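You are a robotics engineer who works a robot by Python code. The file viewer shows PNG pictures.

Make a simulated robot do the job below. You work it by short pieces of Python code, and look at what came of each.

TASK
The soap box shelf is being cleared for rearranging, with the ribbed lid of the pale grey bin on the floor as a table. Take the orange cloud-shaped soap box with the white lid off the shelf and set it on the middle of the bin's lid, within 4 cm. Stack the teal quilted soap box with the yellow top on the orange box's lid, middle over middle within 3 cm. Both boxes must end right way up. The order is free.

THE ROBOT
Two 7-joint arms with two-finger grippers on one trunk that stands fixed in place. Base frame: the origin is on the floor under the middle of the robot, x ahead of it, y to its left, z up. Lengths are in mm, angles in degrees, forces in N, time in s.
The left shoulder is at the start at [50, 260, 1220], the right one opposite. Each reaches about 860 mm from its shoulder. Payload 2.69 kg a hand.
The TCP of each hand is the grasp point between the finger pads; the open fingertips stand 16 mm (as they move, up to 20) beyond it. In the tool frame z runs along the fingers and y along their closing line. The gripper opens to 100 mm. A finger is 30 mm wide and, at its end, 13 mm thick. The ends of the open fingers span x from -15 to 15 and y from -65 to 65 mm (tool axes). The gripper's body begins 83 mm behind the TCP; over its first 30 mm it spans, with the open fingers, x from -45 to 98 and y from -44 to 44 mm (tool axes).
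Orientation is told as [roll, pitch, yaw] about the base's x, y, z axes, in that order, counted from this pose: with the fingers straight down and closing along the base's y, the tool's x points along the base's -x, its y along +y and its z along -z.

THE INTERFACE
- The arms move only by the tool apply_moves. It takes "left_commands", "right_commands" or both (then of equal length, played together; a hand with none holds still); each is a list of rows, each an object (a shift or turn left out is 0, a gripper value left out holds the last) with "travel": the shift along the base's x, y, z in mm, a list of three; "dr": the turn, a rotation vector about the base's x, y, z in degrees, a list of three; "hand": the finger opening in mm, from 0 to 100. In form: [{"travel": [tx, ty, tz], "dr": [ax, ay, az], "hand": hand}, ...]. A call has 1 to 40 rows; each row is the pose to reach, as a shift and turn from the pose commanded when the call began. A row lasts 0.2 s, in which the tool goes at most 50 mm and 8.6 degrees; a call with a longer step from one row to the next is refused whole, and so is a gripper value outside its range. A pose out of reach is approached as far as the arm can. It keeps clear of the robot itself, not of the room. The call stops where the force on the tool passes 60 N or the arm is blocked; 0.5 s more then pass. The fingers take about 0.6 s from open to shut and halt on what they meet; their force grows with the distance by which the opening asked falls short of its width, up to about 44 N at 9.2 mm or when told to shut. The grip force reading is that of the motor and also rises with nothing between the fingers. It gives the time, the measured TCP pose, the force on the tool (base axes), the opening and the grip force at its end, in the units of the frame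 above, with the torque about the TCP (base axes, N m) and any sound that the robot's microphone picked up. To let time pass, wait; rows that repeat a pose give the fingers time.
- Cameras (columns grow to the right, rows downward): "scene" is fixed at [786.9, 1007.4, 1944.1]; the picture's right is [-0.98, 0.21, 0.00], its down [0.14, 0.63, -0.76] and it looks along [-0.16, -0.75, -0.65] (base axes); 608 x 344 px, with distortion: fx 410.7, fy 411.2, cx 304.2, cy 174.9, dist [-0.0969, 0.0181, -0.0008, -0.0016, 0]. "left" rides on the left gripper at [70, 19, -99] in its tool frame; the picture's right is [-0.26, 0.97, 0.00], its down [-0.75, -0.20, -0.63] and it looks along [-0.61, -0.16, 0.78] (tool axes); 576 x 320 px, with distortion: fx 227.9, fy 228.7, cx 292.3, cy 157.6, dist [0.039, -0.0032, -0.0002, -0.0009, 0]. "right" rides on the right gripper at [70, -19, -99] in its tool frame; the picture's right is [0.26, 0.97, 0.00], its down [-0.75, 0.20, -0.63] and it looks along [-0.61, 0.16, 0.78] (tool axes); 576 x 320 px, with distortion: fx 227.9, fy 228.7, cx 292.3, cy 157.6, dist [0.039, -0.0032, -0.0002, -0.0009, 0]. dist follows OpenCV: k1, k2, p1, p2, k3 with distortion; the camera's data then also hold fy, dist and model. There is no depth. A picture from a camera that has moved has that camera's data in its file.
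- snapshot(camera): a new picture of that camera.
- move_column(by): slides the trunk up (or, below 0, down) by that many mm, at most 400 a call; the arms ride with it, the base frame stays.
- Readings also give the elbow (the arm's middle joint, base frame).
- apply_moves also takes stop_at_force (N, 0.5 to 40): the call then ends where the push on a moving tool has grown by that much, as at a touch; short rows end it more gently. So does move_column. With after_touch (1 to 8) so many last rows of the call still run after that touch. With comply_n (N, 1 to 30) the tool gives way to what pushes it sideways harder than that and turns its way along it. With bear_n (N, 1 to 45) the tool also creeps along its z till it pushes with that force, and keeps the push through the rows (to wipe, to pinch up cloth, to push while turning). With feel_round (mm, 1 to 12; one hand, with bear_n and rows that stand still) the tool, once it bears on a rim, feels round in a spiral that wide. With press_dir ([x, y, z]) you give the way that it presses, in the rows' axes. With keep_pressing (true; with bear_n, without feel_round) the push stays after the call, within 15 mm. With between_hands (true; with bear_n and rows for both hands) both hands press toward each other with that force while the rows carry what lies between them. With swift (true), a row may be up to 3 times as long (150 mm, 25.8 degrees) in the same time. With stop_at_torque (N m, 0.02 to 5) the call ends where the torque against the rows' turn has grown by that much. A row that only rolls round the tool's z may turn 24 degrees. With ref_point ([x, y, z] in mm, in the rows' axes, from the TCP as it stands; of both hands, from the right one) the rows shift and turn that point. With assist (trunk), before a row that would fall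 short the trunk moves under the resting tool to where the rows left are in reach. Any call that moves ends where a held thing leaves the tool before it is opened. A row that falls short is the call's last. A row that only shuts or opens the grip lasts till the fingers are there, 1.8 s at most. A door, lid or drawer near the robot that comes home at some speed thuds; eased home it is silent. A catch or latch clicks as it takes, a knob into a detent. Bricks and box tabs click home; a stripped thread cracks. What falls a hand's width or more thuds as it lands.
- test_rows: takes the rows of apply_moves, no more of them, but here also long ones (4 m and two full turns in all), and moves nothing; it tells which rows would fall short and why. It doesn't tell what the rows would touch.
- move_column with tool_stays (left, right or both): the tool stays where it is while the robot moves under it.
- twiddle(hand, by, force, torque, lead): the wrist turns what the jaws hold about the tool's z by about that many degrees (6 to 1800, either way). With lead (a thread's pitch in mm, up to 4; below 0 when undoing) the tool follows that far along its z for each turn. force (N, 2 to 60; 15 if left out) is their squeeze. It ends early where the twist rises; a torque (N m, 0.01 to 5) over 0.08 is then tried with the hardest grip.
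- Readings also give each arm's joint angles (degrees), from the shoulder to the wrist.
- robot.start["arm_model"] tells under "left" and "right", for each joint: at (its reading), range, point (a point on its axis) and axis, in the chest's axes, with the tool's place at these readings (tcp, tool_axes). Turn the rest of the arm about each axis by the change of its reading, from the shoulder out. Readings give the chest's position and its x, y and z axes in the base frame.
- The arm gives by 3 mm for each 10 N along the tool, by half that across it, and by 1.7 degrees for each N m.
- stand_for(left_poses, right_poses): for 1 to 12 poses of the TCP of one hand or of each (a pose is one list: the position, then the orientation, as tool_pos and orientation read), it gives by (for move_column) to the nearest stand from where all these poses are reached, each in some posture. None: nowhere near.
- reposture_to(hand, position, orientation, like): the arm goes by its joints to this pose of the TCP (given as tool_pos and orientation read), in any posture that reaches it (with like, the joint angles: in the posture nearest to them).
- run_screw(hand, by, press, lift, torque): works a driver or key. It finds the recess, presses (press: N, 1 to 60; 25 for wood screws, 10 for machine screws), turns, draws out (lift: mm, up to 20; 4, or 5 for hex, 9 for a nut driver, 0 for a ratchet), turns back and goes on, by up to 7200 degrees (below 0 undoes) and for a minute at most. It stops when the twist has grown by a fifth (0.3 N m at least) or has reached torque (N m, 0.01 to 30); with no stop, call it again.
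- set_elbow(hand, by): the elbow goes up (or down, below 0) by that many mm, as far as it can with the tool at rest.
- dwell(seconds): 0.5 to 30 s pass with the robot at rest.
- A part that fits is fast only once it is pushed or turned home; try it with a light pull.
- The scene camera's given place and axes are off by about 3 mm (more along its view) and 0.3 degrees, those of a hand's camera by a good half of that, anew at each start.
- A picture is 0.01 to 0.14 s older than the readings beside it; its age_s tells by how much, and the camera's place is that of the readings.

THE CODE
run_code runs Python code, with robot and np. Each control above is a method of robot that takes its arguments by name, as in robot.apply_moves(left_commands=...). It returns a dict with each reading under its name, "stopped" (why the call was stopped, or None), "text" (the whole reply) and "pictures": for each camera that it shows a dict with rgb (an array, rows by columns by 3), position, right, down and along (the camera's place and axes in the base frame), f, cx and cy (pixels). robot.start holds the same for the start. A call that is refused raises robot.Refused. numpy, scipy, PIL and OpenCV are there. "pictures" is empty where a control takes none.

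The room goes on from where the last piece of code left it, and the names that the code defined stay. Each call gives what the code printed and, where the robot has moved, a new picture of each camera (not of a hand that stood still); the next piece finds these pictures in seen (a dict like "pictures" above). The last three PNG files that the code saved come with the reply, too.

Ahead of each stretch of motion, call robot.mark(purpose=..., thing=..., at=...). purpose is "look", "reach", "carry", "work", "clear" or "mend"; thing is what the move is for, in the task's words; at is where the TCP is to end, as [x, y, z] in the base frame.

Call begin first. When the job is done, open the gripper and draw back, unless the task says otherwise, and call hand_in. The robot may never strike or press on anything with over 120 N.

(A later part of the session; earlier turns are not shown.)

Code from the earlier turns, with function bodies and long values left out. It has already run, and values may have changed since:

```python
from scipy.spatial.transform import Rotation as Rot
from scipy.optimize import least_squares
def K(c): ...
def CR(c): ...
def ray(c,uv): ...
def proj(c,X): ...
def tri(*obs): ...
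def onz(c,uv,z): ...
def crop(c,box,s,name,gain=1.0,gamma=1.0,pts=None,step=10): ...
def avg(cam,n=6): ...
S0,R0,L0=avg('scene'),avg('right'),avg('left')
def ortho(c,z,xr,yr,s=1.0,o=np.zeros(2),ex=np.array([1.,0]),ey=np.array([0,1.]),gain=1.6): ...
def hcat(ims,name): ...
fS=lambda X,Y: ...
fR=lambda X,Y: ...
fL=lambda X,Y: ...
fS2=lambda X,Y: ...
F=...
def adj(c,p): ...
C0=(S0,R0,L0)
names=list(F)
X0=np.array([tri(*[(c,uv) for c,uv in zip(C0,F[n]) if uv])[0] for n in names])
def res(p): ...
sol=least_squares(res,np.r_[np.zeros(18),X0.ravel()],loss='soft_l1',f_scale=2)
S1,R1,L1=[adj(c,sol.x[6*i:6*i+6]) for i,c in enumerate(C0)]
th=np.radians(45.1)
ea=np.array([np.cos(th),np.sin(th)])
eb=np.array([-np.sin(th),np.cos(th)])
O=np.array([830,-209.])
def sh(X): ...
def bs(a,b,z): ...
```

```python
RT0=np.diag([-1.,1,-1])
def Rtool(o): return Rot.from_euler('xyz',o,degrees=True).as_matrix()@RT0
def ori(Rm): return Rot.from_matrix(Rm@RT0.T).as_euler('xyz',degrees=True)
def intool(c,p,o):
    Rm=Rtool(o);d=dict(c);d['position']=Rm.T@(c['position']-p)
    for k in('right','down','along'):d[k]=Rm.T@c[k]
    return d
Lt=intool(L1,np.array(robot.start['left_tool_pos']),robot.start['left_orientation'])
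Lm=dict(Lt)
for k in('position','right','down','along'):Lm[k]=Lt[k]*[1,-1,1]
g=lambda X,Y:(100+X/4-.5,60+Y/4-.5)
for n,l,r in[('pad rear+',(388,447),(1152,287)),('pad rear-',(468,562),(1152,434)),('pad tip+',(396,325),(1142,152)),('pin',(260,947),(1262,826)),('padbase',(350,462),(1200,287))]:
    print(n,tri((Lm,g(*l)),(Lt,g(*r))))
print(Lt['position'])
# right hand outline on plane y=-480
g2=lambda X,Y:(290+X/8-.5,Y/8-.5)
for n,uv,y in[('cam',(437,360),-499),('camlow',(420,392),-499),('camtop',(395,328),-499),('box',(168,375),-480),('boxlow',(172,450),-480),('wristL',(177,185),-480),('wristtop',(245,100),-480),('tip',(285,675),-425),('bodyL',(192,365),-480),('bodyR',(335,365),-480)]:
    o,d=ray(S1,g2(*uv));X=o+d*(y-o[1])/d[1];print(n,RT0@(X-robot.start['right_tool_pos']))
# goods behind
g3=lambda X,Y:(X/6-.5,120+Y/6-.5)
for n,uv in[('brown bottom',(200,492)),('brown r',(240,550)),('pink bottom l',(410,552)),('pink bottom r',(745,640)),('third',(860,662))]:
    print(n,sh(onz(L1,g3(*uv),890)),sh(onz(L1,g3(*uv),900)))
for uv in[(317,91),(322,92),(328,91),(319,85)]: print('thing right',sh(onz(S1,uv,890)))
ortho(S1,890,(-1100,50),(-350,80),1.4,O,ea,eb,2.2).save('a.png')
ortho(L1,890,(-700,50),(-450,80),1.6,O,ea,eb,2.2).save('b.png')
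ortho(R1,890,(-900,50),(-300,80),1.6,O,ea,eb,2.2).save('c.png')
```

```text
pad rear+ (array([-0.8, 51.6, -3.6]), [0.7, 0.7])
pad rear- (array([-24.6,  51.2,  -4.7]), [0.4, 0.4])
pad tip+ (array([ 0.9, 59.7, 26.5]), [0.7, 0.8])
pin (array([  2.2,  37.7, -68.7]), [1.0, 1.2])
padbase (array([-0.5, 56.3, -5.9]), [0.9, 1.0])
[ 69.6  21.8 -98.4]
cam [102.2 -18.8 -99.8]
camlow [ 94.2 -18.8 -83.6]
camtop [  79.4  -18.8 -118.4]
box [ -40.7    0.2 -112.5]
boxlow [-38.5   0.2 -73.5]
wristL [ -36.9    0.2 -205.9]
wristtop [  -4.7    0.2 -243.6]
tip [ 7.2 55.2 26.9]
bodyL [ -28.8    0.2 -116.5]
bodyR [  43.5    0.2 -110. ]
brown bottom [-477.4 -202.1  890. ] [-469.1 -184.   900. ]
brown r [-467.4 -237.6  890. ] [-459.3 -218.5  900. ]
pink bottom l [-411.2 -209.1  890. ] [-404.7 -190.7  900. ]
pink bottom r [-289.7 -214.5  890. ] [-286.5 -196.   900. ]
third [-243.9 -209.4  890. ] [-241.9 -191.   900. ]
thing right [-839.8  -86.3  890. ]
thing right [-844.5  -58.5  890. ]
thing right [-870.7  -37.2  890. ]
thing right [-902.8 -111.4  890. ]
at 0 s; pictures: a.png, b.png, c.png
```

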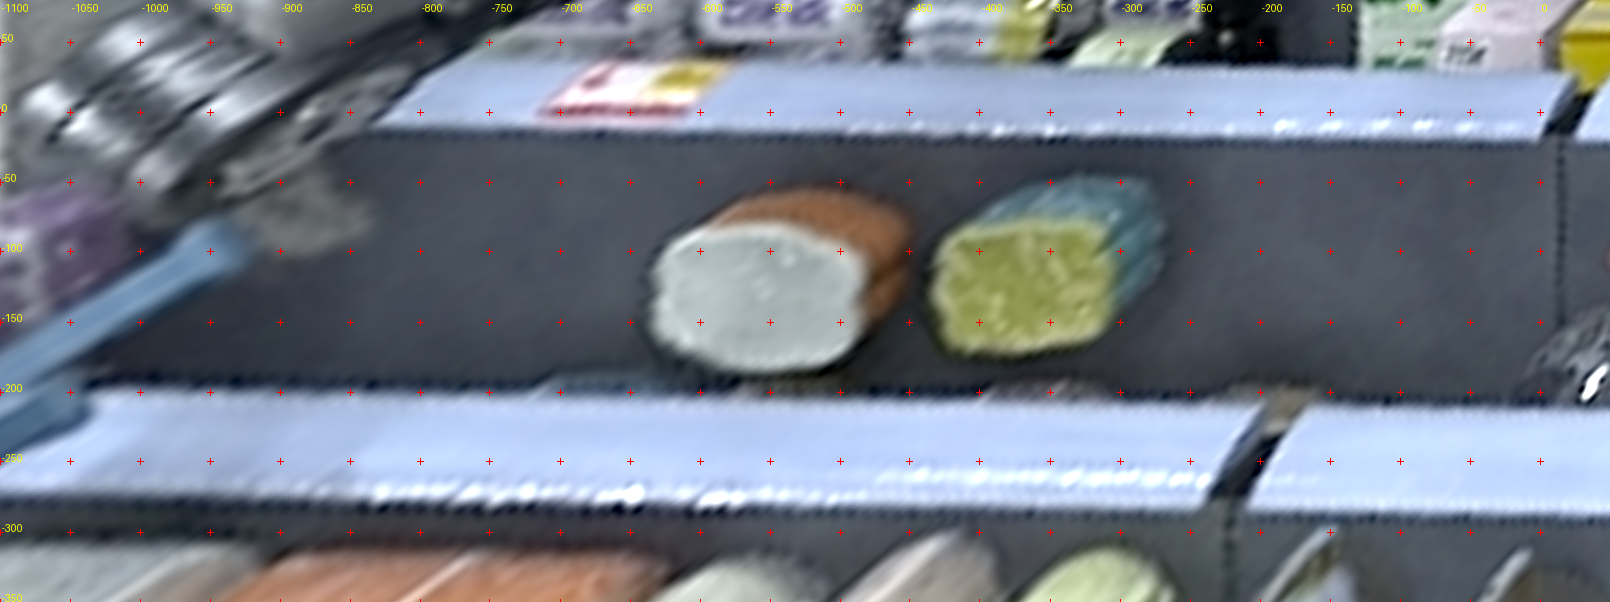

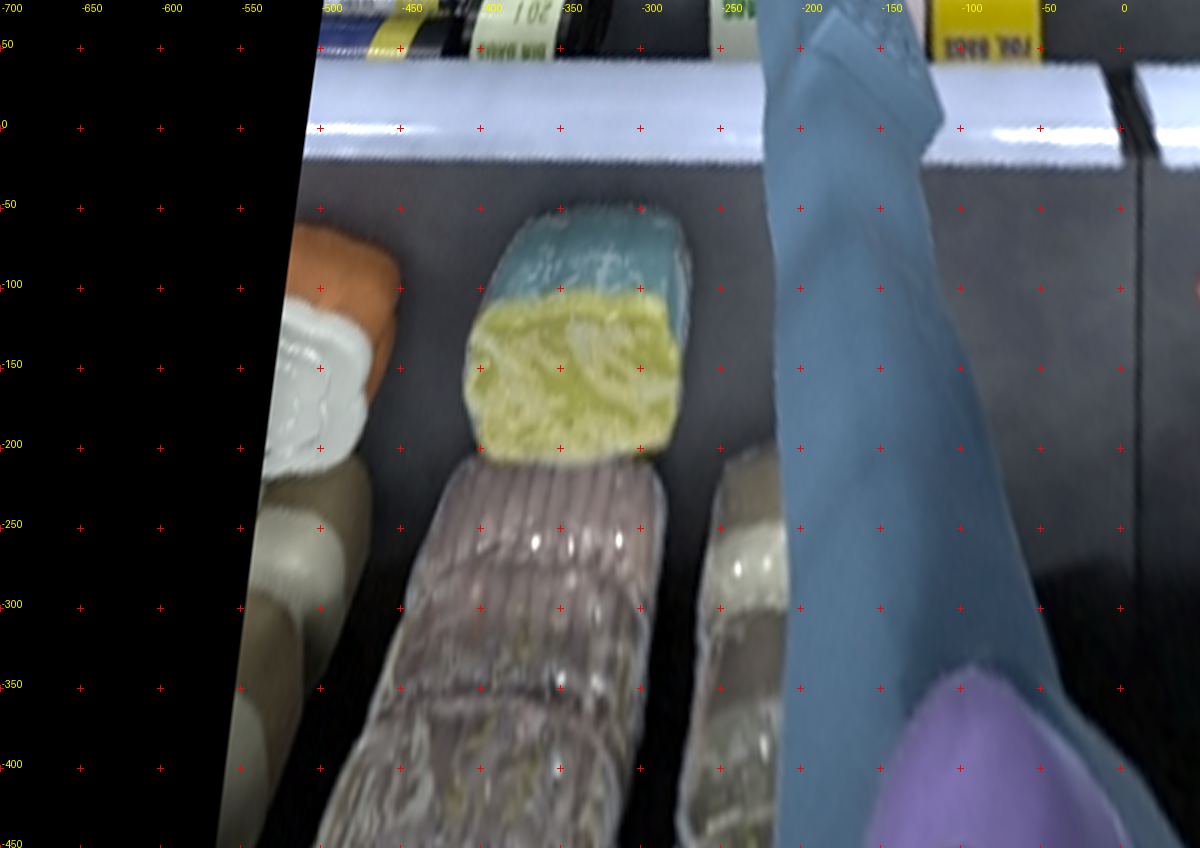

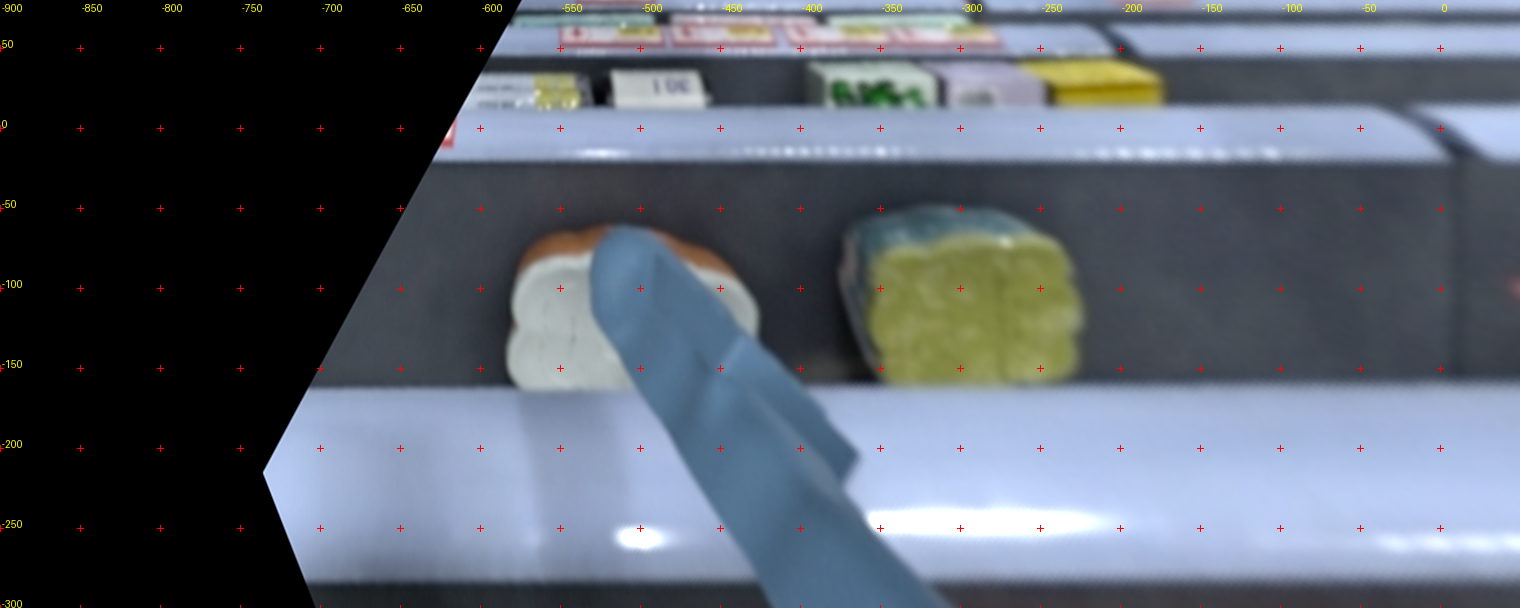

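```python
AM=robot.start['arm_model']['right']; q0=np.array(AM['at']); RG=np.array(AM['range'])
def fk(q,chest):
    Rm=np.eye(3);t=np.zeros(3);pts=[];axs=[]
    for i in range(7):
        p=np.array(AM['point'][i]);a=np.array(AM['axis'][i]);a=a/np.linalg.norm(a)
        pts.append(Rm@p+t+chest);axs.append(Rm@a)
        Ri=Rot.from_rotvec(a*np.radians(q[i]-q0[i])).as_matrix()
        t=t+Rm@(p-Ri@p);Rm=Rm@Ri
    return Rm@np.array(AM['tcp'])+t+chest,Rm@np.array(AM['tool_axes']).T,np.array(pts),np.array(axs)
def Rside(yaw,tilt=25):
    y=th+np.radians(yaw);t=np.radians(tilt)
    h=np.array([np.cos(y),np.sin(y),0]);z=h*np.cos(t)-np.array([0,0,np.sin(t)]);x=h*np.sin(t)+np.array([0,0,np.cos(t)])
    return np.array([x,np.cross(z,x),z]).T
def swivel(pts):
    s,e,w=pts[1],pts[3],pts[5];u=(w-s)/np.linalg.norm(w-s);r=np.cross(u,[0,0,1]);r/=np.linalg.norm(r);up=np.cross(r,u)
    return np.degrees(np.arctan2((e-s)@up,(e-s)@r))
def ik(p,Rm,chest,qi,sw):
    def f(q):
        a,b,pts,_=fk(q,chest);return np.r_[a-p,3*Rot.from_matrix(b@Rm.T).as_rotvec(degrees=True),swivel(pts)-sw]
    s=least_squares(f,qi);return s.x,np.linalg.norm(s.fun)
ch=np.array([0,0,975.])
print('sw0',swivel(fk(q0,ch)[2]))
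keys={'P1':(bs(-625,85,940),Rside(-12)),'P2':(bs(-612,-85,920),Rside(-10)),'gO':(bs(-532,-96,915),Rside(-4)),'gT':(bs(-330,-89,915),Rside(3)),'out':(bs(-450,130,935),Rside(-4)),'mid':(bs(-280,210,700),Rside(-4)),'bin':(bs(-153,232,430),Rside(-2))}
for n,(p,Rm) in keys.items():
    print(n,p,ori(Rm))
    q=np.array([20,90,10,70,150,-80,100.])
    for sw in(30,0,-30,-60,-90):
        q,e=ik(p,Rm,ch,q,sw);print('   ',sw,q,round(e,1),'elbow',fk(q,ch)[2][3],sh(fk(q,ch)[2][3])[:2],'' if np.all((q>RG[:,0])&(q<RG[:,1])) else 'LIMIT')
print(robot.stand_for(right_poses=[list(map(float,np.r_[p,ori(Rm)])) for p,Rm in keys.values()])['text'])
print('counter',onz(S1,(355,192),0),onz(S1,(381,86),850))
```

```text
sw0 13.463947001569595
P1 [ 328.6 -591.7  940. ] [   0.    65.  -146.9]
    30 [-134.5   50.3  111.3   98.8  186.5  -58.2   83.5] 0.0 elbow [ -84.9 -526.  1117.8] [-870.3  424.4] LIMIT
    0 [-98.   57.  101.6  98.8 153.9 -62.3 109.7] 0.0 elbow [-111.4 -547.3 1001.7] [-904.2  428. ] LIMIT
    -30 [-55.6  58.4  85.5  98.8 127.8 -76.9 128.6] 0.0 elbow [ -77.7 -551.6  885.5] [-883.4  401.1] 
    -60 [-15.7  53.8  72.1  98.8 107.8 -97.3 139.3] 0.0 elbow [   7.3 -537.6  800.5] [-813.5  350.8] 
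    -90 [  16.9   45.7   67.    98.8   89.6 -120.1  143. ] 0.0 elbow [ 120.7 -509.1  769.4] [-713.2  290.6] LIMIT
P2 [ 458.2 -702.5  920. ] [   0.    65.  -144.9]
    30 [-192.5   75.   166.3   49.5  185.2  -75.4   86.2] 0.0 elbow [  86.5 -579.9 1050. ] [-787.6  264.8] LIMIT
    0 [-192.7   87.2  193.9   49.5  154.9  -77.5   99. ] 0.0 elbow [  73.4 -589.4  991.1] [-803.5  267.4] LIMIT
    -30 [-157.6   99.9  186.2   49.5  126.2  -85.6  108.9] 0.0 elbow [  89.1 -585.5  932.2] [-789.7  259. ] LIMIT
    -60 [-146.4  111.8  202.8   49.5   99.   -97.3  113.7] 0.0 elbow [ 129.2 -569.3  889.1] [-749.9  242.1] LIMIT
    -90 [-132.8  122.5  218.    49.5   71.5 -109.9  112.7] 0.0 elbow [ 183.  -545.1  873.3] [-694.8  221. ] LIMIT
gO [ 522.5 -653.6  915. ] [   0.    65.  -138.9]
    30 [-42.9 108.5  17.3  45.9 185.2 -75.4  86.7] 0.0 elbow [ 139.  -571.2 1042.7] [-744.3  233.8] LIMIT
    0 [-77.2 100.5  78.4  45.9 154.7 -77.4  98.6] 0.0 elbow [ 128.1 -581.   988.6] [-758.9  234.6] LIMIT
    -30 [-124.   105.7  151.9   45.9  125.7  -85.   107.7] 0.0 elbow [ 141.6 -575.1  934.5] [-745.3  229.2] LIMIT
    -60 [-130.1  117.   185.5   45.9   98.   -95.9  112.1] 0.0 elbow [ 175.8 -555.1  894.9] [-706.9  219.1] LIMIT
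    -90 [-124.   127.9  208.1   45.9   70.1 -107.6  110.9] 0.0 elbow [ 221.7 -526.3  880.4] [-654.1  206.9] LIMIT
gT [ 660.1 -505.6  915. ] [   0.    65.  -131.9]
    30 [-67.6 125.2  43.9  42.7 185.3 -66.2  91.8] 0.0 elbow [ 241.9 -521.7 1038.4] [-636.6  195.9] LIMIT
    0 [-85.5 120.7  87.   42.7 152.8 -68.3 103.5] 0.0 elbow [ 235.3 -533.5  988.6] [-649.6  192.2] LIMIT
    -30 [-104.3  124.3  131.    42.7  122.2  -75.7  112. ] 0.0 elbow [ 245.3 -524.3  938.7] [-636.1  191.6] LIMIT
    -60 [-113.2  133.4  166.1   42.7   93.7  -86.2  115.4] 0.0 elbow [ 269.2 -496.6  902.2] [-599.6  194.2] LIMIT
    -90 [-113.2  144.   194.1   42.7   65.7  -97.   113.5] 0.0 elbow [ 300.5 -457.9  888.9] [-550.   199.4] LIMIT
out [ 420.3 -436.   935. ] [   0.    65.  -138.9]
    30 [-150.8   56.5  134.9  115.7  189.   -37.3   87.2] 0.0 elbow [ -20.9 -543.  1130.6] [-837.2  366.9] LIMIT
    0 [-101.7   70.5  107.   115.8  143.3  -43.7  126. ] 0.0 elbow [ -39.  -577.5  999.4] [-874.4  355.4] LIMIT
    -30 [-30.8  66.2  56.7 115.8 115.5 -63.8 146.2] 0.0 elbow [  -1.  -568.7  868.2] [-841.4  334.7] 
    -60 [  5.1  49.3  42.5 115.8  98.  -88.4 153.8] 0.0 elbow [  82.9 -519.   772.1] [-746.9  310.4] 
    -90 [  27.5   30.9   44.6  115.8   82.4 -114.1  153.8] 0.0 elbow [ 190.3 -441.6  736.9] [-616.3  289. ] 
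mid [ 483.6 -259.1  700. ] [   0.    65.  -138.9]
    30 [-75.3 110.9  34.7 118.  -69.2 -16.7 328. ] 0.0 elbow [ 178.4 -564.2  991.6] [-711.5  210.8] LIMIT
    0 [-159.3  107.   131.8  118.    61.   -10.4  181.9] 0.0 elbow [ 101.5 -571.3  876.3] [-770.9  260.2] LIMIT
    -30 [-184.7  129.7  171.1  118.    71.6  -34.9  154.7] 0.0 elbow [  52.1 -512.   761. ] [-763.8  337.1] LIMIT
    -60 [-185.1  154.9  187.6  118.    65.5  -59.2  141.8] 0.0 elbow [  43.2 -402.2  676.6] [-692.2  420.9] LIMIT
    -90 [-178.4  179.4  202.4  118.    55.   -81.9  128.2] 0.0 elbow [  77.5 -271.3  645.7] [-575.3  489. ] LIMIT
bin [ 557.7 -153.6  430. ] [   0.    65.  -136.9]
    30 [  53.1   26.5 -121.1   56.9  264.4  -31.3   -2.8] 0.0 elbow [ 286.1 -392.   784.8] [-513.5  256.1] LIMIT
    0 [ 37.7  29.9 -87.1  56.9 224.4 -18.3  12. ] 0.0 elbow [ 231.9 -407.4  741.5] [-562.7  283.6] LIMIT
    -30 [ 22.9  25.2 -53.6  56.9 150.5 -16.2  61.4] 0.0 elbow [ 179.8 -386.1  698.3] [-584.4  335.5] 
    -60 [ 13.6  14.3 -23.8  56.9 102.8 -28.   84.3] 0.0 elbow [ 143.7 -333.8  666.6] [-572.9  398. ] 
    -90 [ 11.1   0.6   3.1  56.9  76.5 -42.3  84.2] 0.0 elbow [ 133.2 -264.6  655. ] [-531.2  454.3] 
by: None
counter [ -20.4 -981.3    0. ] [ -84.8 -914.8  850. ]
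at 0 s; pictures: scene
```

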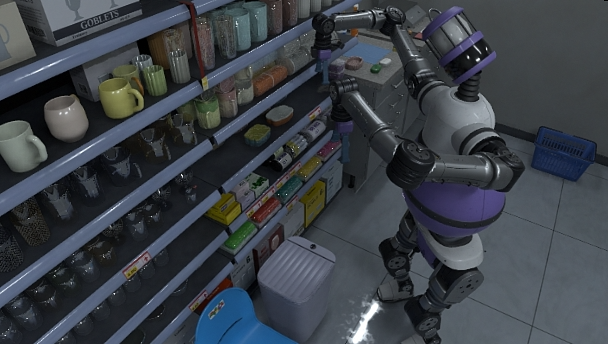

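```python
pose=lambda p,Rm:list(map(float,np.r_[p,ori(Rm)]))
for n,(p,Rm) in keys.items():
    print(n,p,ori(Rm),robot.stand_for(right_poses=[pose(p,Rm)])['text'])
    q=np.array([50,40,10,70,90,-90,120.])
    for sw in(-90,-60,-30,0):
        q,e=ik(p,Rm,ch,q,sw);print('   ',sw,q,round(e,1),'elbow',fk(q,ch)[2][3],'' if np.all((q>RG[:,0])&(q<RG[:,1])) else 'LIMIT')
```

```text
P1 [ 328.6 -591.7  940. ] [   0.    65.  -146.9] by: 0.0
    -90 [  16.9   45.7   67.    98.8   89.6 -120.1  143. ] 0.0 elbow [ 120.7 -509.1  769.4] LIMIT
    -60 [-15.7  53.8  72.1  98.8 107.8 -97.3 139.3] 0.0 elbow [   7.3 -537.6  800.5] 
    -30 [-55.6  58.4  85.5  98.8 127.8 -76.9 128.6] 0.0 elbow [ -77.7 -551.6  885.5] 
    0 [-98.   57.  101.6  98.8 153.9 -62.3 109.7] 0.0 elbow [-111.4 -547.3 1001.7] LIMIT
P2 [ 458.2 -702.5  920. ] [   0.    65.  -144.9] by: -200.0
    -90 [  47.2   57.6   38.    49.6   71.5 -109.9  112.7] 0.0 elbow [ 183.  -545.1  873.3] 
    -60 [ 33.6  68.2  22.8  49.6  99.1 -97.3 113.7] 0.0 elbow [ 129.2 -569.3  889.1] 
    -30 [ 22.3  80.1   6.3  49.5 126.2 -85.6 108.9] 0.0 elbow [  89.1 -585.5  932.2] 
    0 [-12.3  92.8  13.6  49.5 154.9 -77.5  99. ] 0.0 elbow [  73.4 -589.4  991.1] 
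gO [ 522.5 -653.6  915. ] [   0.    65.  -138.9] by: -200.0
    -90 [  56.    52.1   28.1   45.9   70.1 -107.6  110.9] 0.0 elbow [ 221.7 -526.3  880.4] 
    -60 [ 49.8  63.1   5.5  45.9  98.  -95.9 112.1] 0.0 elbow [ 175.8 -555.1  894.9] 
    -30 [ 56.   74.3 -28.   45.9 125.7 -85.  107.7] 0.0 elbow [ 141.6 -575.1  934.5] 
    0 [ 102.7   79.5 -101.5   45.9  154.7  -77.4   98.6] 0.0 elbow [ 128.1 -581.   988.6] 
gT [ 660.1 -505.6  915. ] [   0.    65.  -131.9] by: None
    -90 [ 66.8  36.   14.1  42.7  65.7 -97.  113.5] 0.0 elbow [ 300.5 -457.9  888.9] 
    -60 [ 66.8  46.6 -13.9  42.7  93.7 -86.2 115.4] 0.0 elbow [ 269.2 -496.7  902.2] 
    -30 [ 75.7  55.8 -48.9  42.7 122.2 -75.7 112. ] 0.0 elbow [ 245.3 -524.3  938.7] 
    0 [ 94.5  59.3 -92.9  42.7 152.8 -68.3 103.5] 0.0 elbow [ 235.3 -533.5  988.6] 
out [ 420.3 -436.   935. ] [   0.    65.  -138.9] by: 0.0
    -90 [  27.5   30.9   44.6  115.8   82.4 -114.1  153.8] 0.0 elbow [ 190.3 -441.6  736.9] 
    -60 [  5.1  49.3  42.5 115.8  98.  -88.4 153.8] 0.0 elbow [  82.9 -519.   772.1] 
    -30 [-30.8  66.2  56.7 115.8 115.5 -63.8 146.2] 0.0 elbow [  -1.  -568.7  868.2] 
    0 [-101.7   70.5  107.   115.8  143.3  -43.7  126. ] 0.0 elbow [ -39.  -577.5  999.4] LIMIT
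mid [ 483.6 -259.1  700. ] [   0.    65.  -138.9] by: -100.0
    -90 [  1.6   0.6  22.4 118.   55.  -81.9 128.2] 0.0 elbow [  77.5 -271.3  645.7] 
    -60 [ -5.1  25.1   7.6 118.   65.5 -59.2 141.8] 0.0 elbow [  43.2 -402.2  676.6] 
    -30 [ -4.8  50.3  -8.9 118.   71.6 -34.9 154.7] 0.0 elbow [  52.1 -512.1  761. ] 
    0 [ 20.7  73.  -48.1 118.   61.  -10.4 181.9] 0.0 elbow [ 101.5 -571.3  876.3] LIMIT
bin [ 557.7 -153.6  430. ] [   0.    65.  -136.9] by: None
    -90 [ 11.1   0.6   3.1  56.9  76.5 -42.3  84.2] 0.0 elbow [ 133.2 -264.6  655. ] 
    -60 [ 13.6  14.3 -23.8  56.9 102.8 -28.   84.3] 0.0 elbow [ 143.7 -333.8  666.6] 
    -30 [ 22.9  25.2 -53.6  56.9 150.5 -16.2  61.4] 0.0 elbow [ 179.8 -386.1  698.3] 
    0 [ 37.7  29.9 -87.1  56.9 224.4 -18.3  12. ] 0.0 elbow [ 231.9 -407.4  741.5] LIMIT
at 0 s; pictures: scene
```

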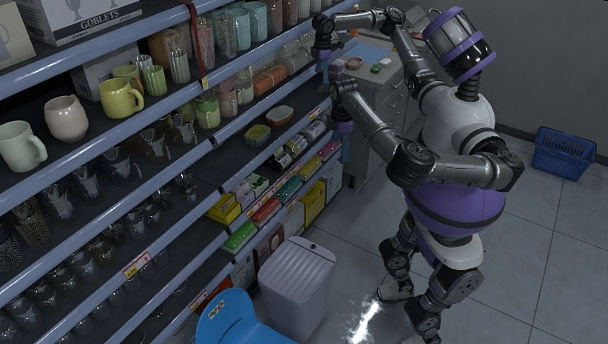

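```python
from scipy.spatial.transform import Slerp
from scipy.ndimage import gaussian_filter1d
cmd={'p':np.array(robot.start['right_tool_pos'],float),'R':Rtool(robot.start['right_orientation'])}
def mkrows(ps,Rs,hands=None,c=None):
    c=c or cmd;rows=[]
    for i,(p,Rm) in enumerate(zip(ps,Rs)):
        r={'travel':[float(v) for v in p-c['p']],'dr':[float(v) for v in Rot.from_matrix(Rm@c['R'].T).as_rotvec(degrees=True)]}
        if hands is not None and hands[i] is not None:r['hand']=float(hands[i])
        rows.append(r)
    return rows
up=np.array([0,0,245.])
seq=['P1','P2','gO','out','mid','bin','mid','out','gT']
for k in range(1,len(seq)+1):
    s=seq[:k]
    print(s[-1],robot.test_rows(right_commands=mkrows([keys[n][0]+up for n in s],[keys[n][1] for n in s]))['text'])
```

```text
P1 every row is in reach
P2 every row is in reach
gO every row is in reach
out every row is in reach
mid every row is in reach
bin every row is in reach
mid every row is in reach
out every row is in reach
gT every row is in reach
at 0 s; pictures: scene
```

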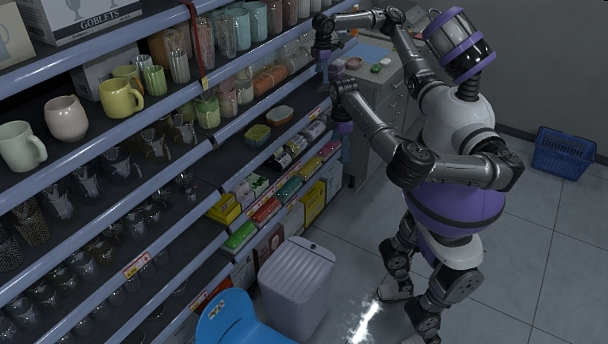

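```python
def ony(c,uv,y):
    o,d=ray(c,uv);return o+d*(y-o[1])/d[1]
print('r knee',ony(S1,(397,262),-70),'l knee',ony(S1,(426,323),170),'l thigh',ony(S1,(469,286),190),'r ankle',ony(S1,(407,287),-80),'r toe',onz(S1,(378,292),30))
crop(S1,(340,170,520,344),6,'a.png',1.8,0.7)
```

```text
r knee [ 98.3 -70.  391.3] l knee [ 19.8 170.  209.8] l thigh [-110.1  190.   488.6] r ankle [ -2.4 -80.  139.5] r toe [ 117.4 -153.3   30. ]
at 0 s; pictures: a.png
```

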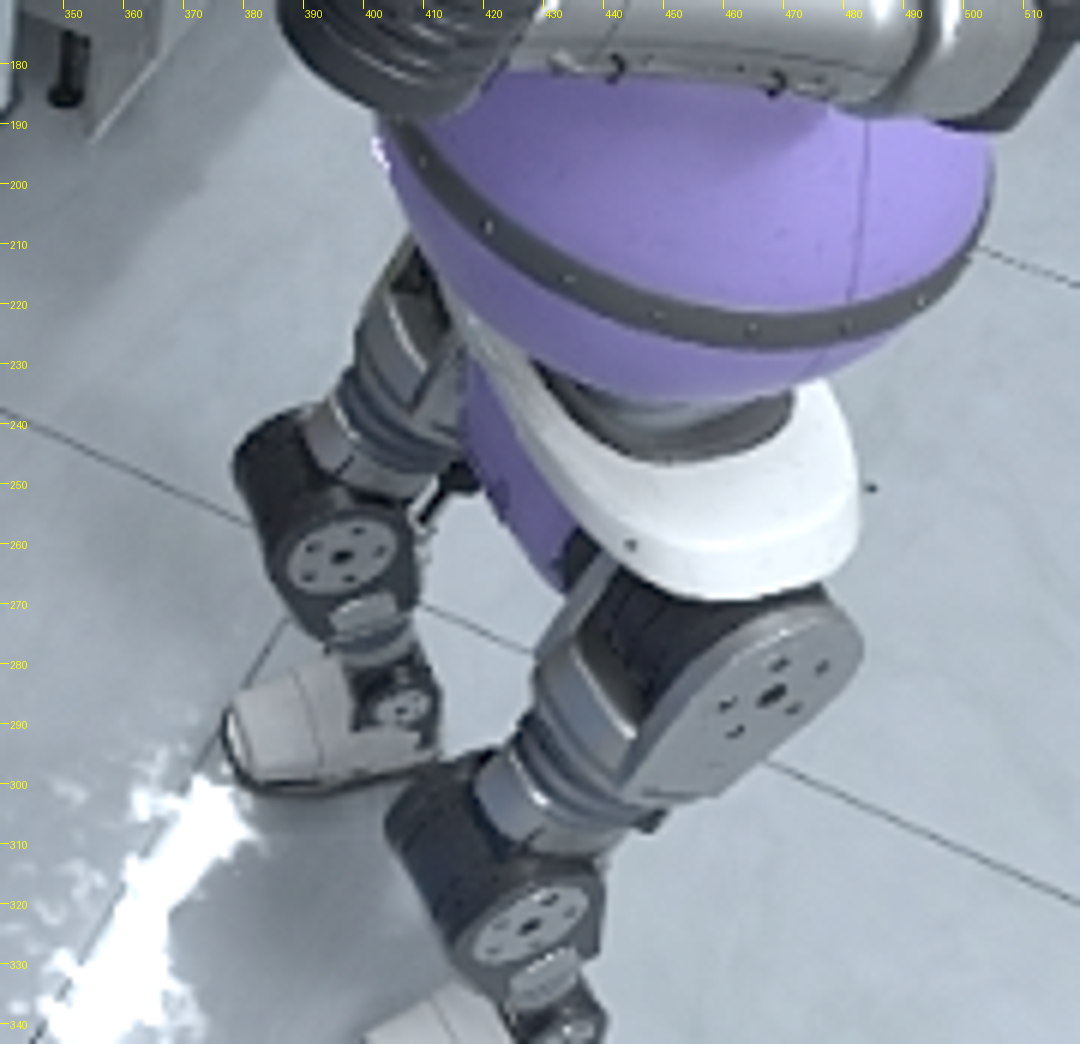

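```python
robot.mark(purpose='reach',thing='orange cloud-shaped soap box',at=[522,-654,915])
r=robot.move_column(by=-245)
print(r['text'])
```

```text
clock: 3.6
left_tool_pos: [446.2, -14.2, 920.3]
left_orientation: [0.0, 0.0, 0.0]
left_ft_force: [-0.4, -0.1, 0.7]
left_ft_torque: [0.01, 0.02, 0.0]
left_grip_width: 99.8
left_grip_force: 0.1
left_joint angles: [107.0, 9.0, -85.4, 85.8, -73.6, 98.3, -101.3]
left_elbow: [363.2, 293.3, 1075.6]
right_tool_pos: [386.4, -477.8, 947.7]
right_orientation: [0.0, 0.0, 0.0]
right_ft_force: [0.5, -0.1, 0.1]
right_ft_torque: [-0.01, 0.01, 0.01]
right_grip_width: 99.9
right_grip_force: 0.1
right_joint angles: [-3.2, 115.0, 14.6, 102.4, 116.8, -94.5, 17.4]
right_elbow: [78.7, -558.2, 1119.8]
trunk travel left (down, up): [-33.0, 290.0]
chest position: [0.0, -0.9, 976.3]
chest axes: [[1.0, 0.0, -0.0001], [0.0, 1.0, 0.0001], [0.0001, -0.0001, 1.0]]
at 4 s; pictures: scene, right, left
```

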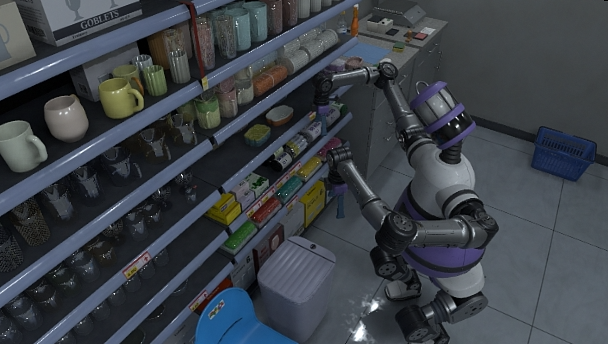

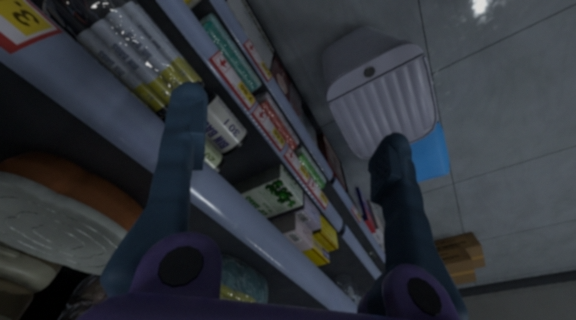

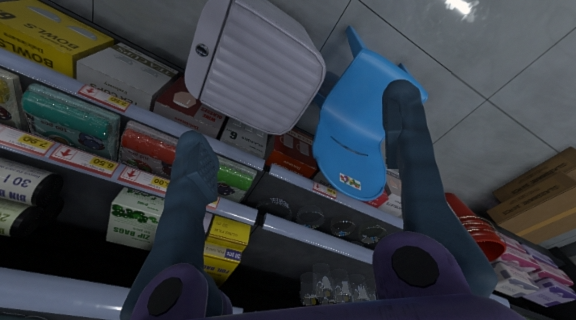

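```python
pS,pR,pL=sol.x[:6],sol.x[6:12],sol.x[12:18]
S2r,R2r,L2r=avg('scene'),avg('right'),avg('left')
S2,R2,L2=adj(S2r,pS),adj(R2r,pR),adj(L2r,pL)
hcat([ortho(c,926,(-620,-400),(-220,0),2.7,O,ea,eb,2) for c in (S2,R1,R2)],'a.png')
crop(R2,(0,0,300,320),4,'b.png',2,0.8)
crop(S2,(230,0,450,170),7,'c.png',1.6,0.8)
print(tri((R1,fR(657,191)),(L1,fL(659,119)),(R2,(369,71.5)),(L2,(202,50)),(S1,fS(862,676))))
```

```text
(array([ 466.9, -242.9,  407.8]), [0.3, 0.1, 0.6, 0.4, 0.2])
at 4 s; pictures: a.png, b.png, c.png
```

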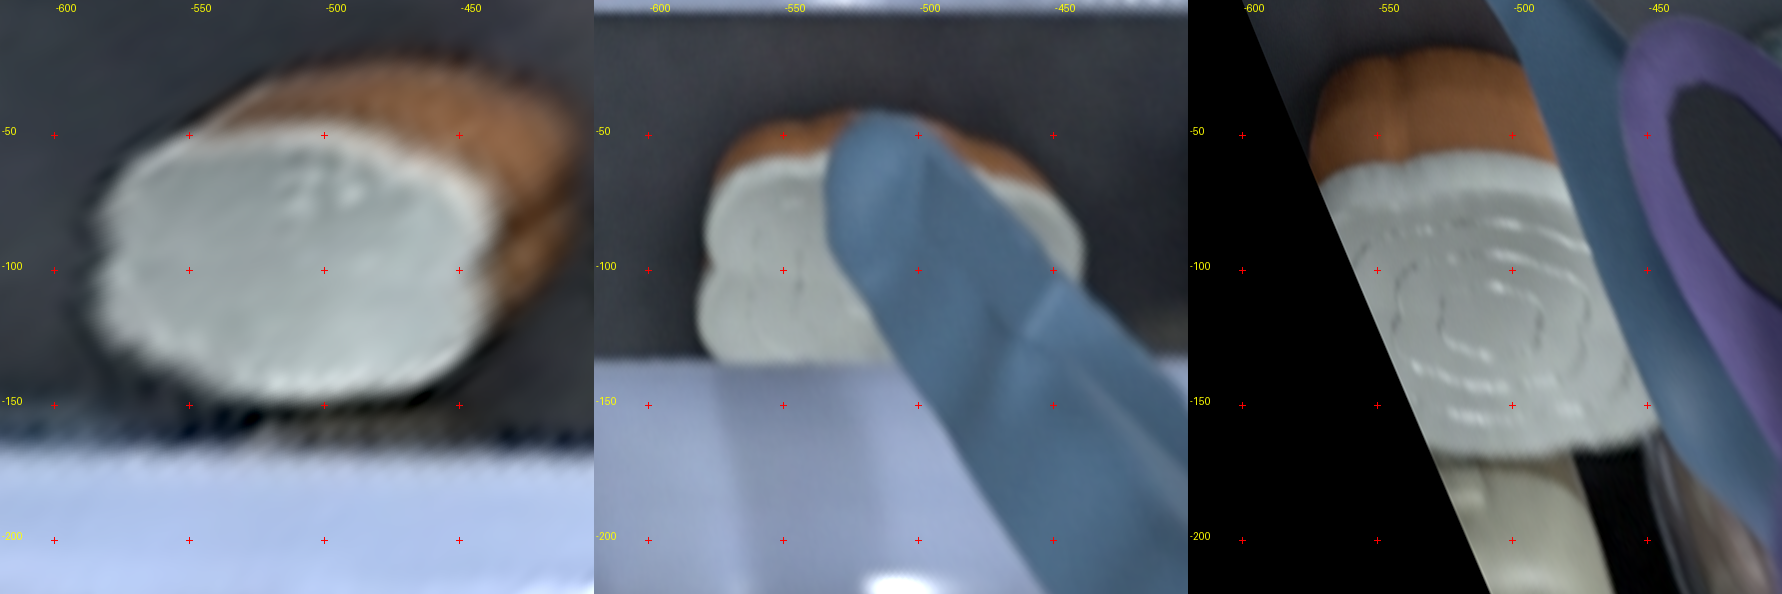

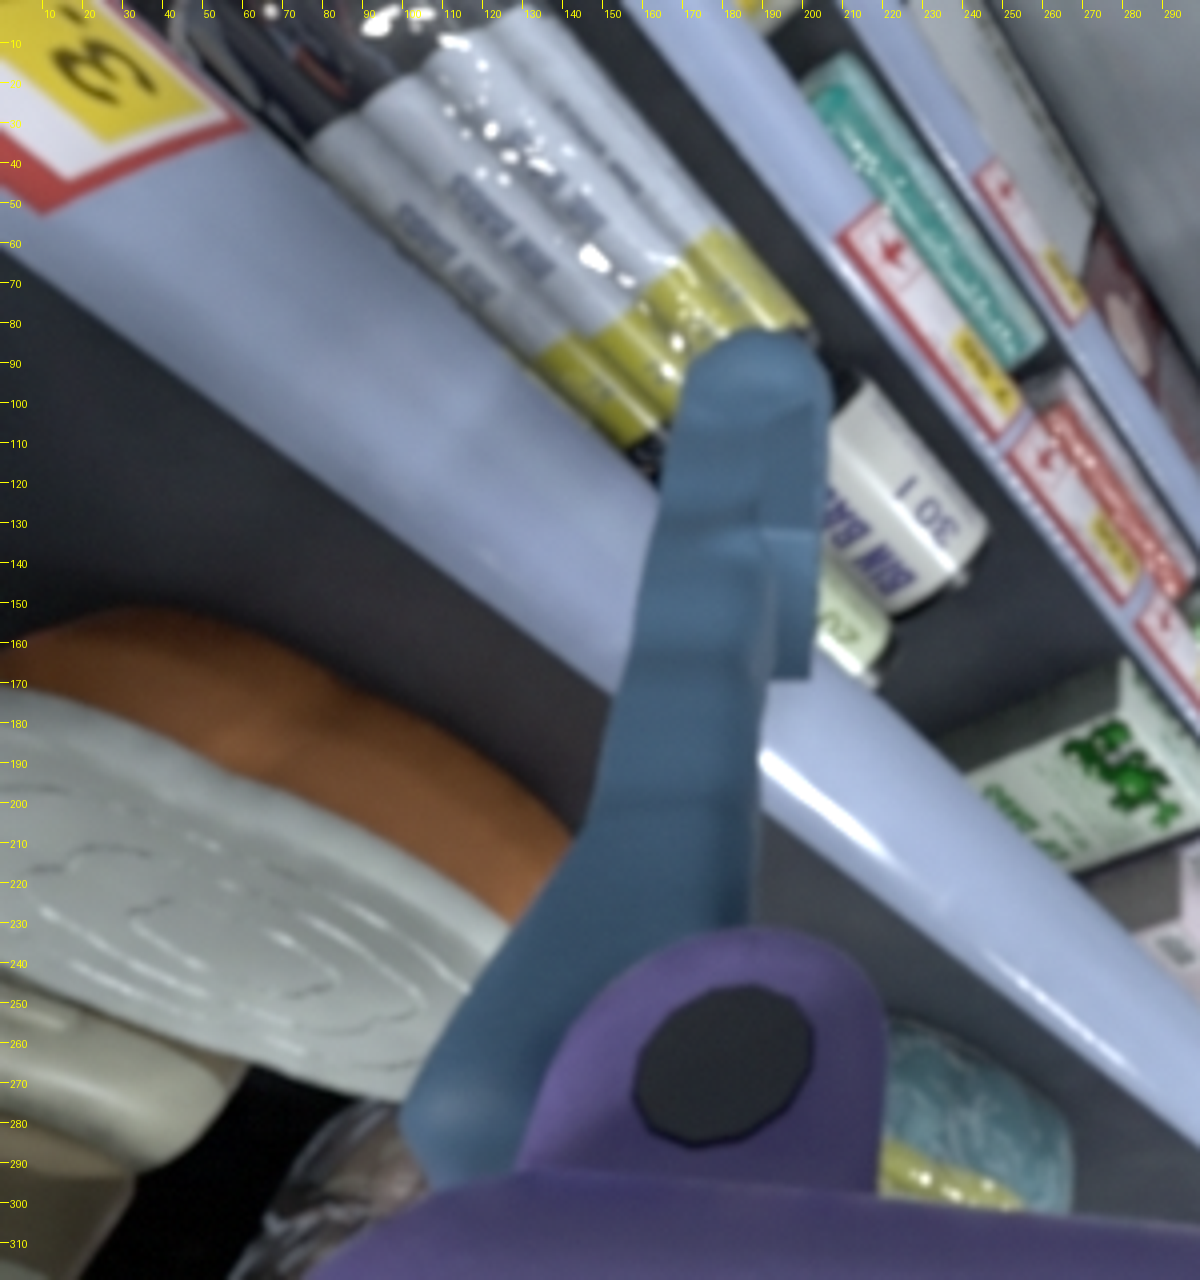

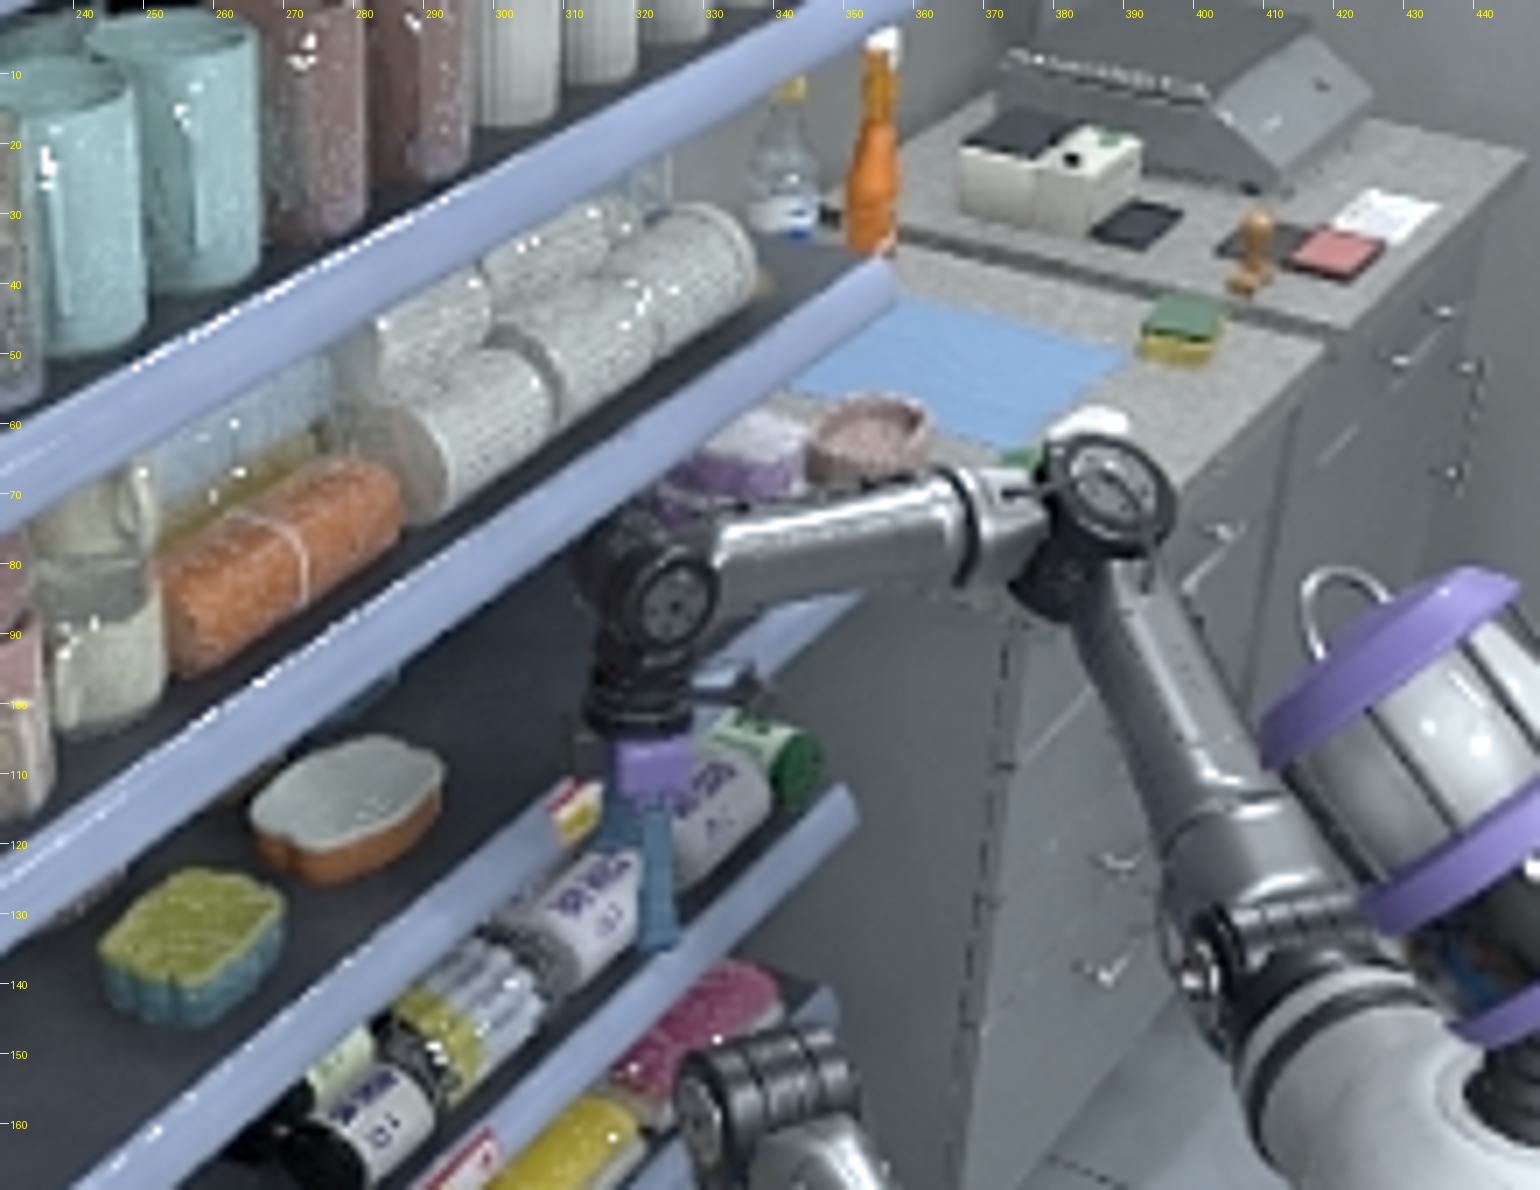

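```python
cmd={'p':np.array(r['right_tool_pos'],float),'R':Rtool(r['right_orientation'])}
def ease(n,ramp=3):
    v=np.minimum(np.minimum(np.arange(1,n+1),np.arange(n,0,-1))/(ramp+0.5),1);return np.cumsum(v)/v.sum()
def show(r):
    print('stopped',r['stopped'],'| t',r['clock'],'| shelf',sh(r['right_tool_pos']),'base',r['right_tool_pos'],'ori',r['right_orientation'],'\n F',r['right_ft_force'],'T',r['right_ft_torque'],'grip',r['right_grip_width'],r['right_grip_force'],'\n q',r['right_joint angles'],'elbow',r['right_elbow'],'chest',r['chest position'])
    print(' ',[l for l in r['text'].split('\n') if not l.startswith(('left_','right_','clock','trunk','chest'))])
def go(ps,Rs,hands=None,**kw):
    rows=mkrows(ps,Rs,hands)
    t=robot.test_rows(right_commands=rows)['text']
    if 'every row is in reach' not in t: raise RuntimeError(t)
    r=robot.apply_moves(right_commands=rows,**kw)
    if r['stopped']: cmd.update(p=np.array(r['right_tool_pos'],float),R=Rtool(r['right_orientation']))
    else: cmd.update(p=np.array(ps[-1]),R=np.array(Rs[-1]))
    show(r);return r
HP=np.array([[x,y,z] for x in(-15,15) for y in(-65,65) for z in(18,-20)]+[[x,y,z] for x in(-45,104) for y in(-44,44) for z in(-83,-115)]+[[x,y,z] for x in(-45,45) for y in(-45,45) for z in(-170,-243)],float)
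p0=cmd['p'].copy();R0_=cmd['R'].copy();p1=bs(-622,75,930)
ps=[];Rs=[]
axis=Rside(-12)[:,1]
Rt=Rot.from_matrix(Rside(-12)@Rside(-12,90).T).as_rotvec()
for s in ease(23):
    Rm=Rot.from_rotvec(Rt*s).as_matrix()@Rside(134.9+(-12-134.9)*s,90)
    a0=sh(p0);a1=sh(p1);p=bs(a0[0]+(a1[0]-a0[0])*s,a0[1]+(a1[1]-a0[1])*s*s,a0[2]+(a1[2]-a0[2])*s)
    ps.append(p);Rs.append(Rm)
print('min b',[int(sh(p+HP@Rm.T)[:,1].min()) for p,Rm in zip(ps,Rs)])
print('max turn',max(np.degrees(Rot.from_matrix(b@a.T).magnitude()) for a,b in zip([R0_]+Rs,Rs)))
robot.mark(purpose='reach',thing='orange cloud-shaped soap box',at=[522,-654,915])
r=go(ps,Rs)
```

```text
min b [61, 62, 64, 66, 69, 73, 77, 78, 73, 68, 63, 59, 55, 47, 40, 34, 28, 23, 18, 14, 11, 8, 6]
max turn 7.862559846417873
stopped None | t 8.7 | shelf [-621.8   73.6  930.6] base [338.9, -597.5, 930.6] ori [0.0, 65.1, -146.9] 
 F [0.6, 0.5, 0.3] T [0.01, 0.0, -0.01] grip 99.9 0.1 
 q [86.5, 120.8, -81.4, 96.9, 150.8, -63.0, 110.7] elbow [-99.9, -553.0, 983.6] chest [-0.1, -1.5, 973.6]
  ["right joints allow a turn about the tool's z of: [70.0, -310.0]"]
at 9 s; pictures: scene, right
```

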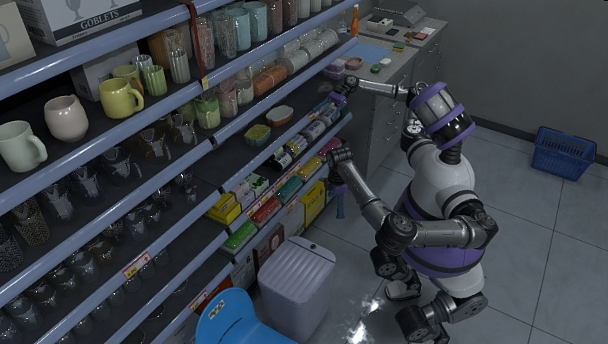

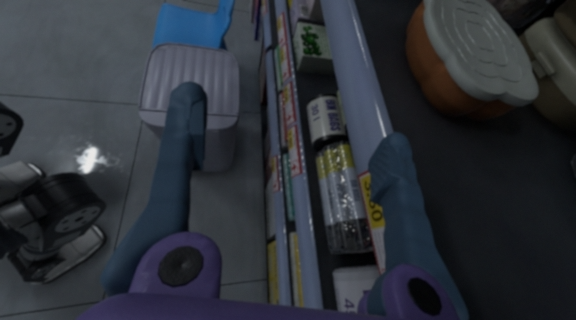

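```python
pRt=np.r_[RT0.T@pR[:3],RT0.T@pR[3:]]
def adjR(c,r,pt=None):
    pt=pRt if pt is None else pt
    Rm=Rtool(r['right_orientation']);return adj(c,np.r_[Rm@pt[:3],Rm@pt[3:]])
r3=r;R3r=avg('right');R3=adjR(R3r,r);S3=adj(avg('scene'),pS)
hcat([ortho(c,934,(-620,-400),(-220,0),2.7,O,ea,eb,2) for c in (R1,R2,R3)],'a.png')
crop(R3,(300,0,576,260),5,'b.png',2,0.8)
crop(S3,(250,30,430,170),8,'c.png',1.6,0.8)
print(sh(R3['position']))
```

```text
[-677.4  105.7 1034. ]
at 9 s; pictures: a.png, b.png, c.png
```

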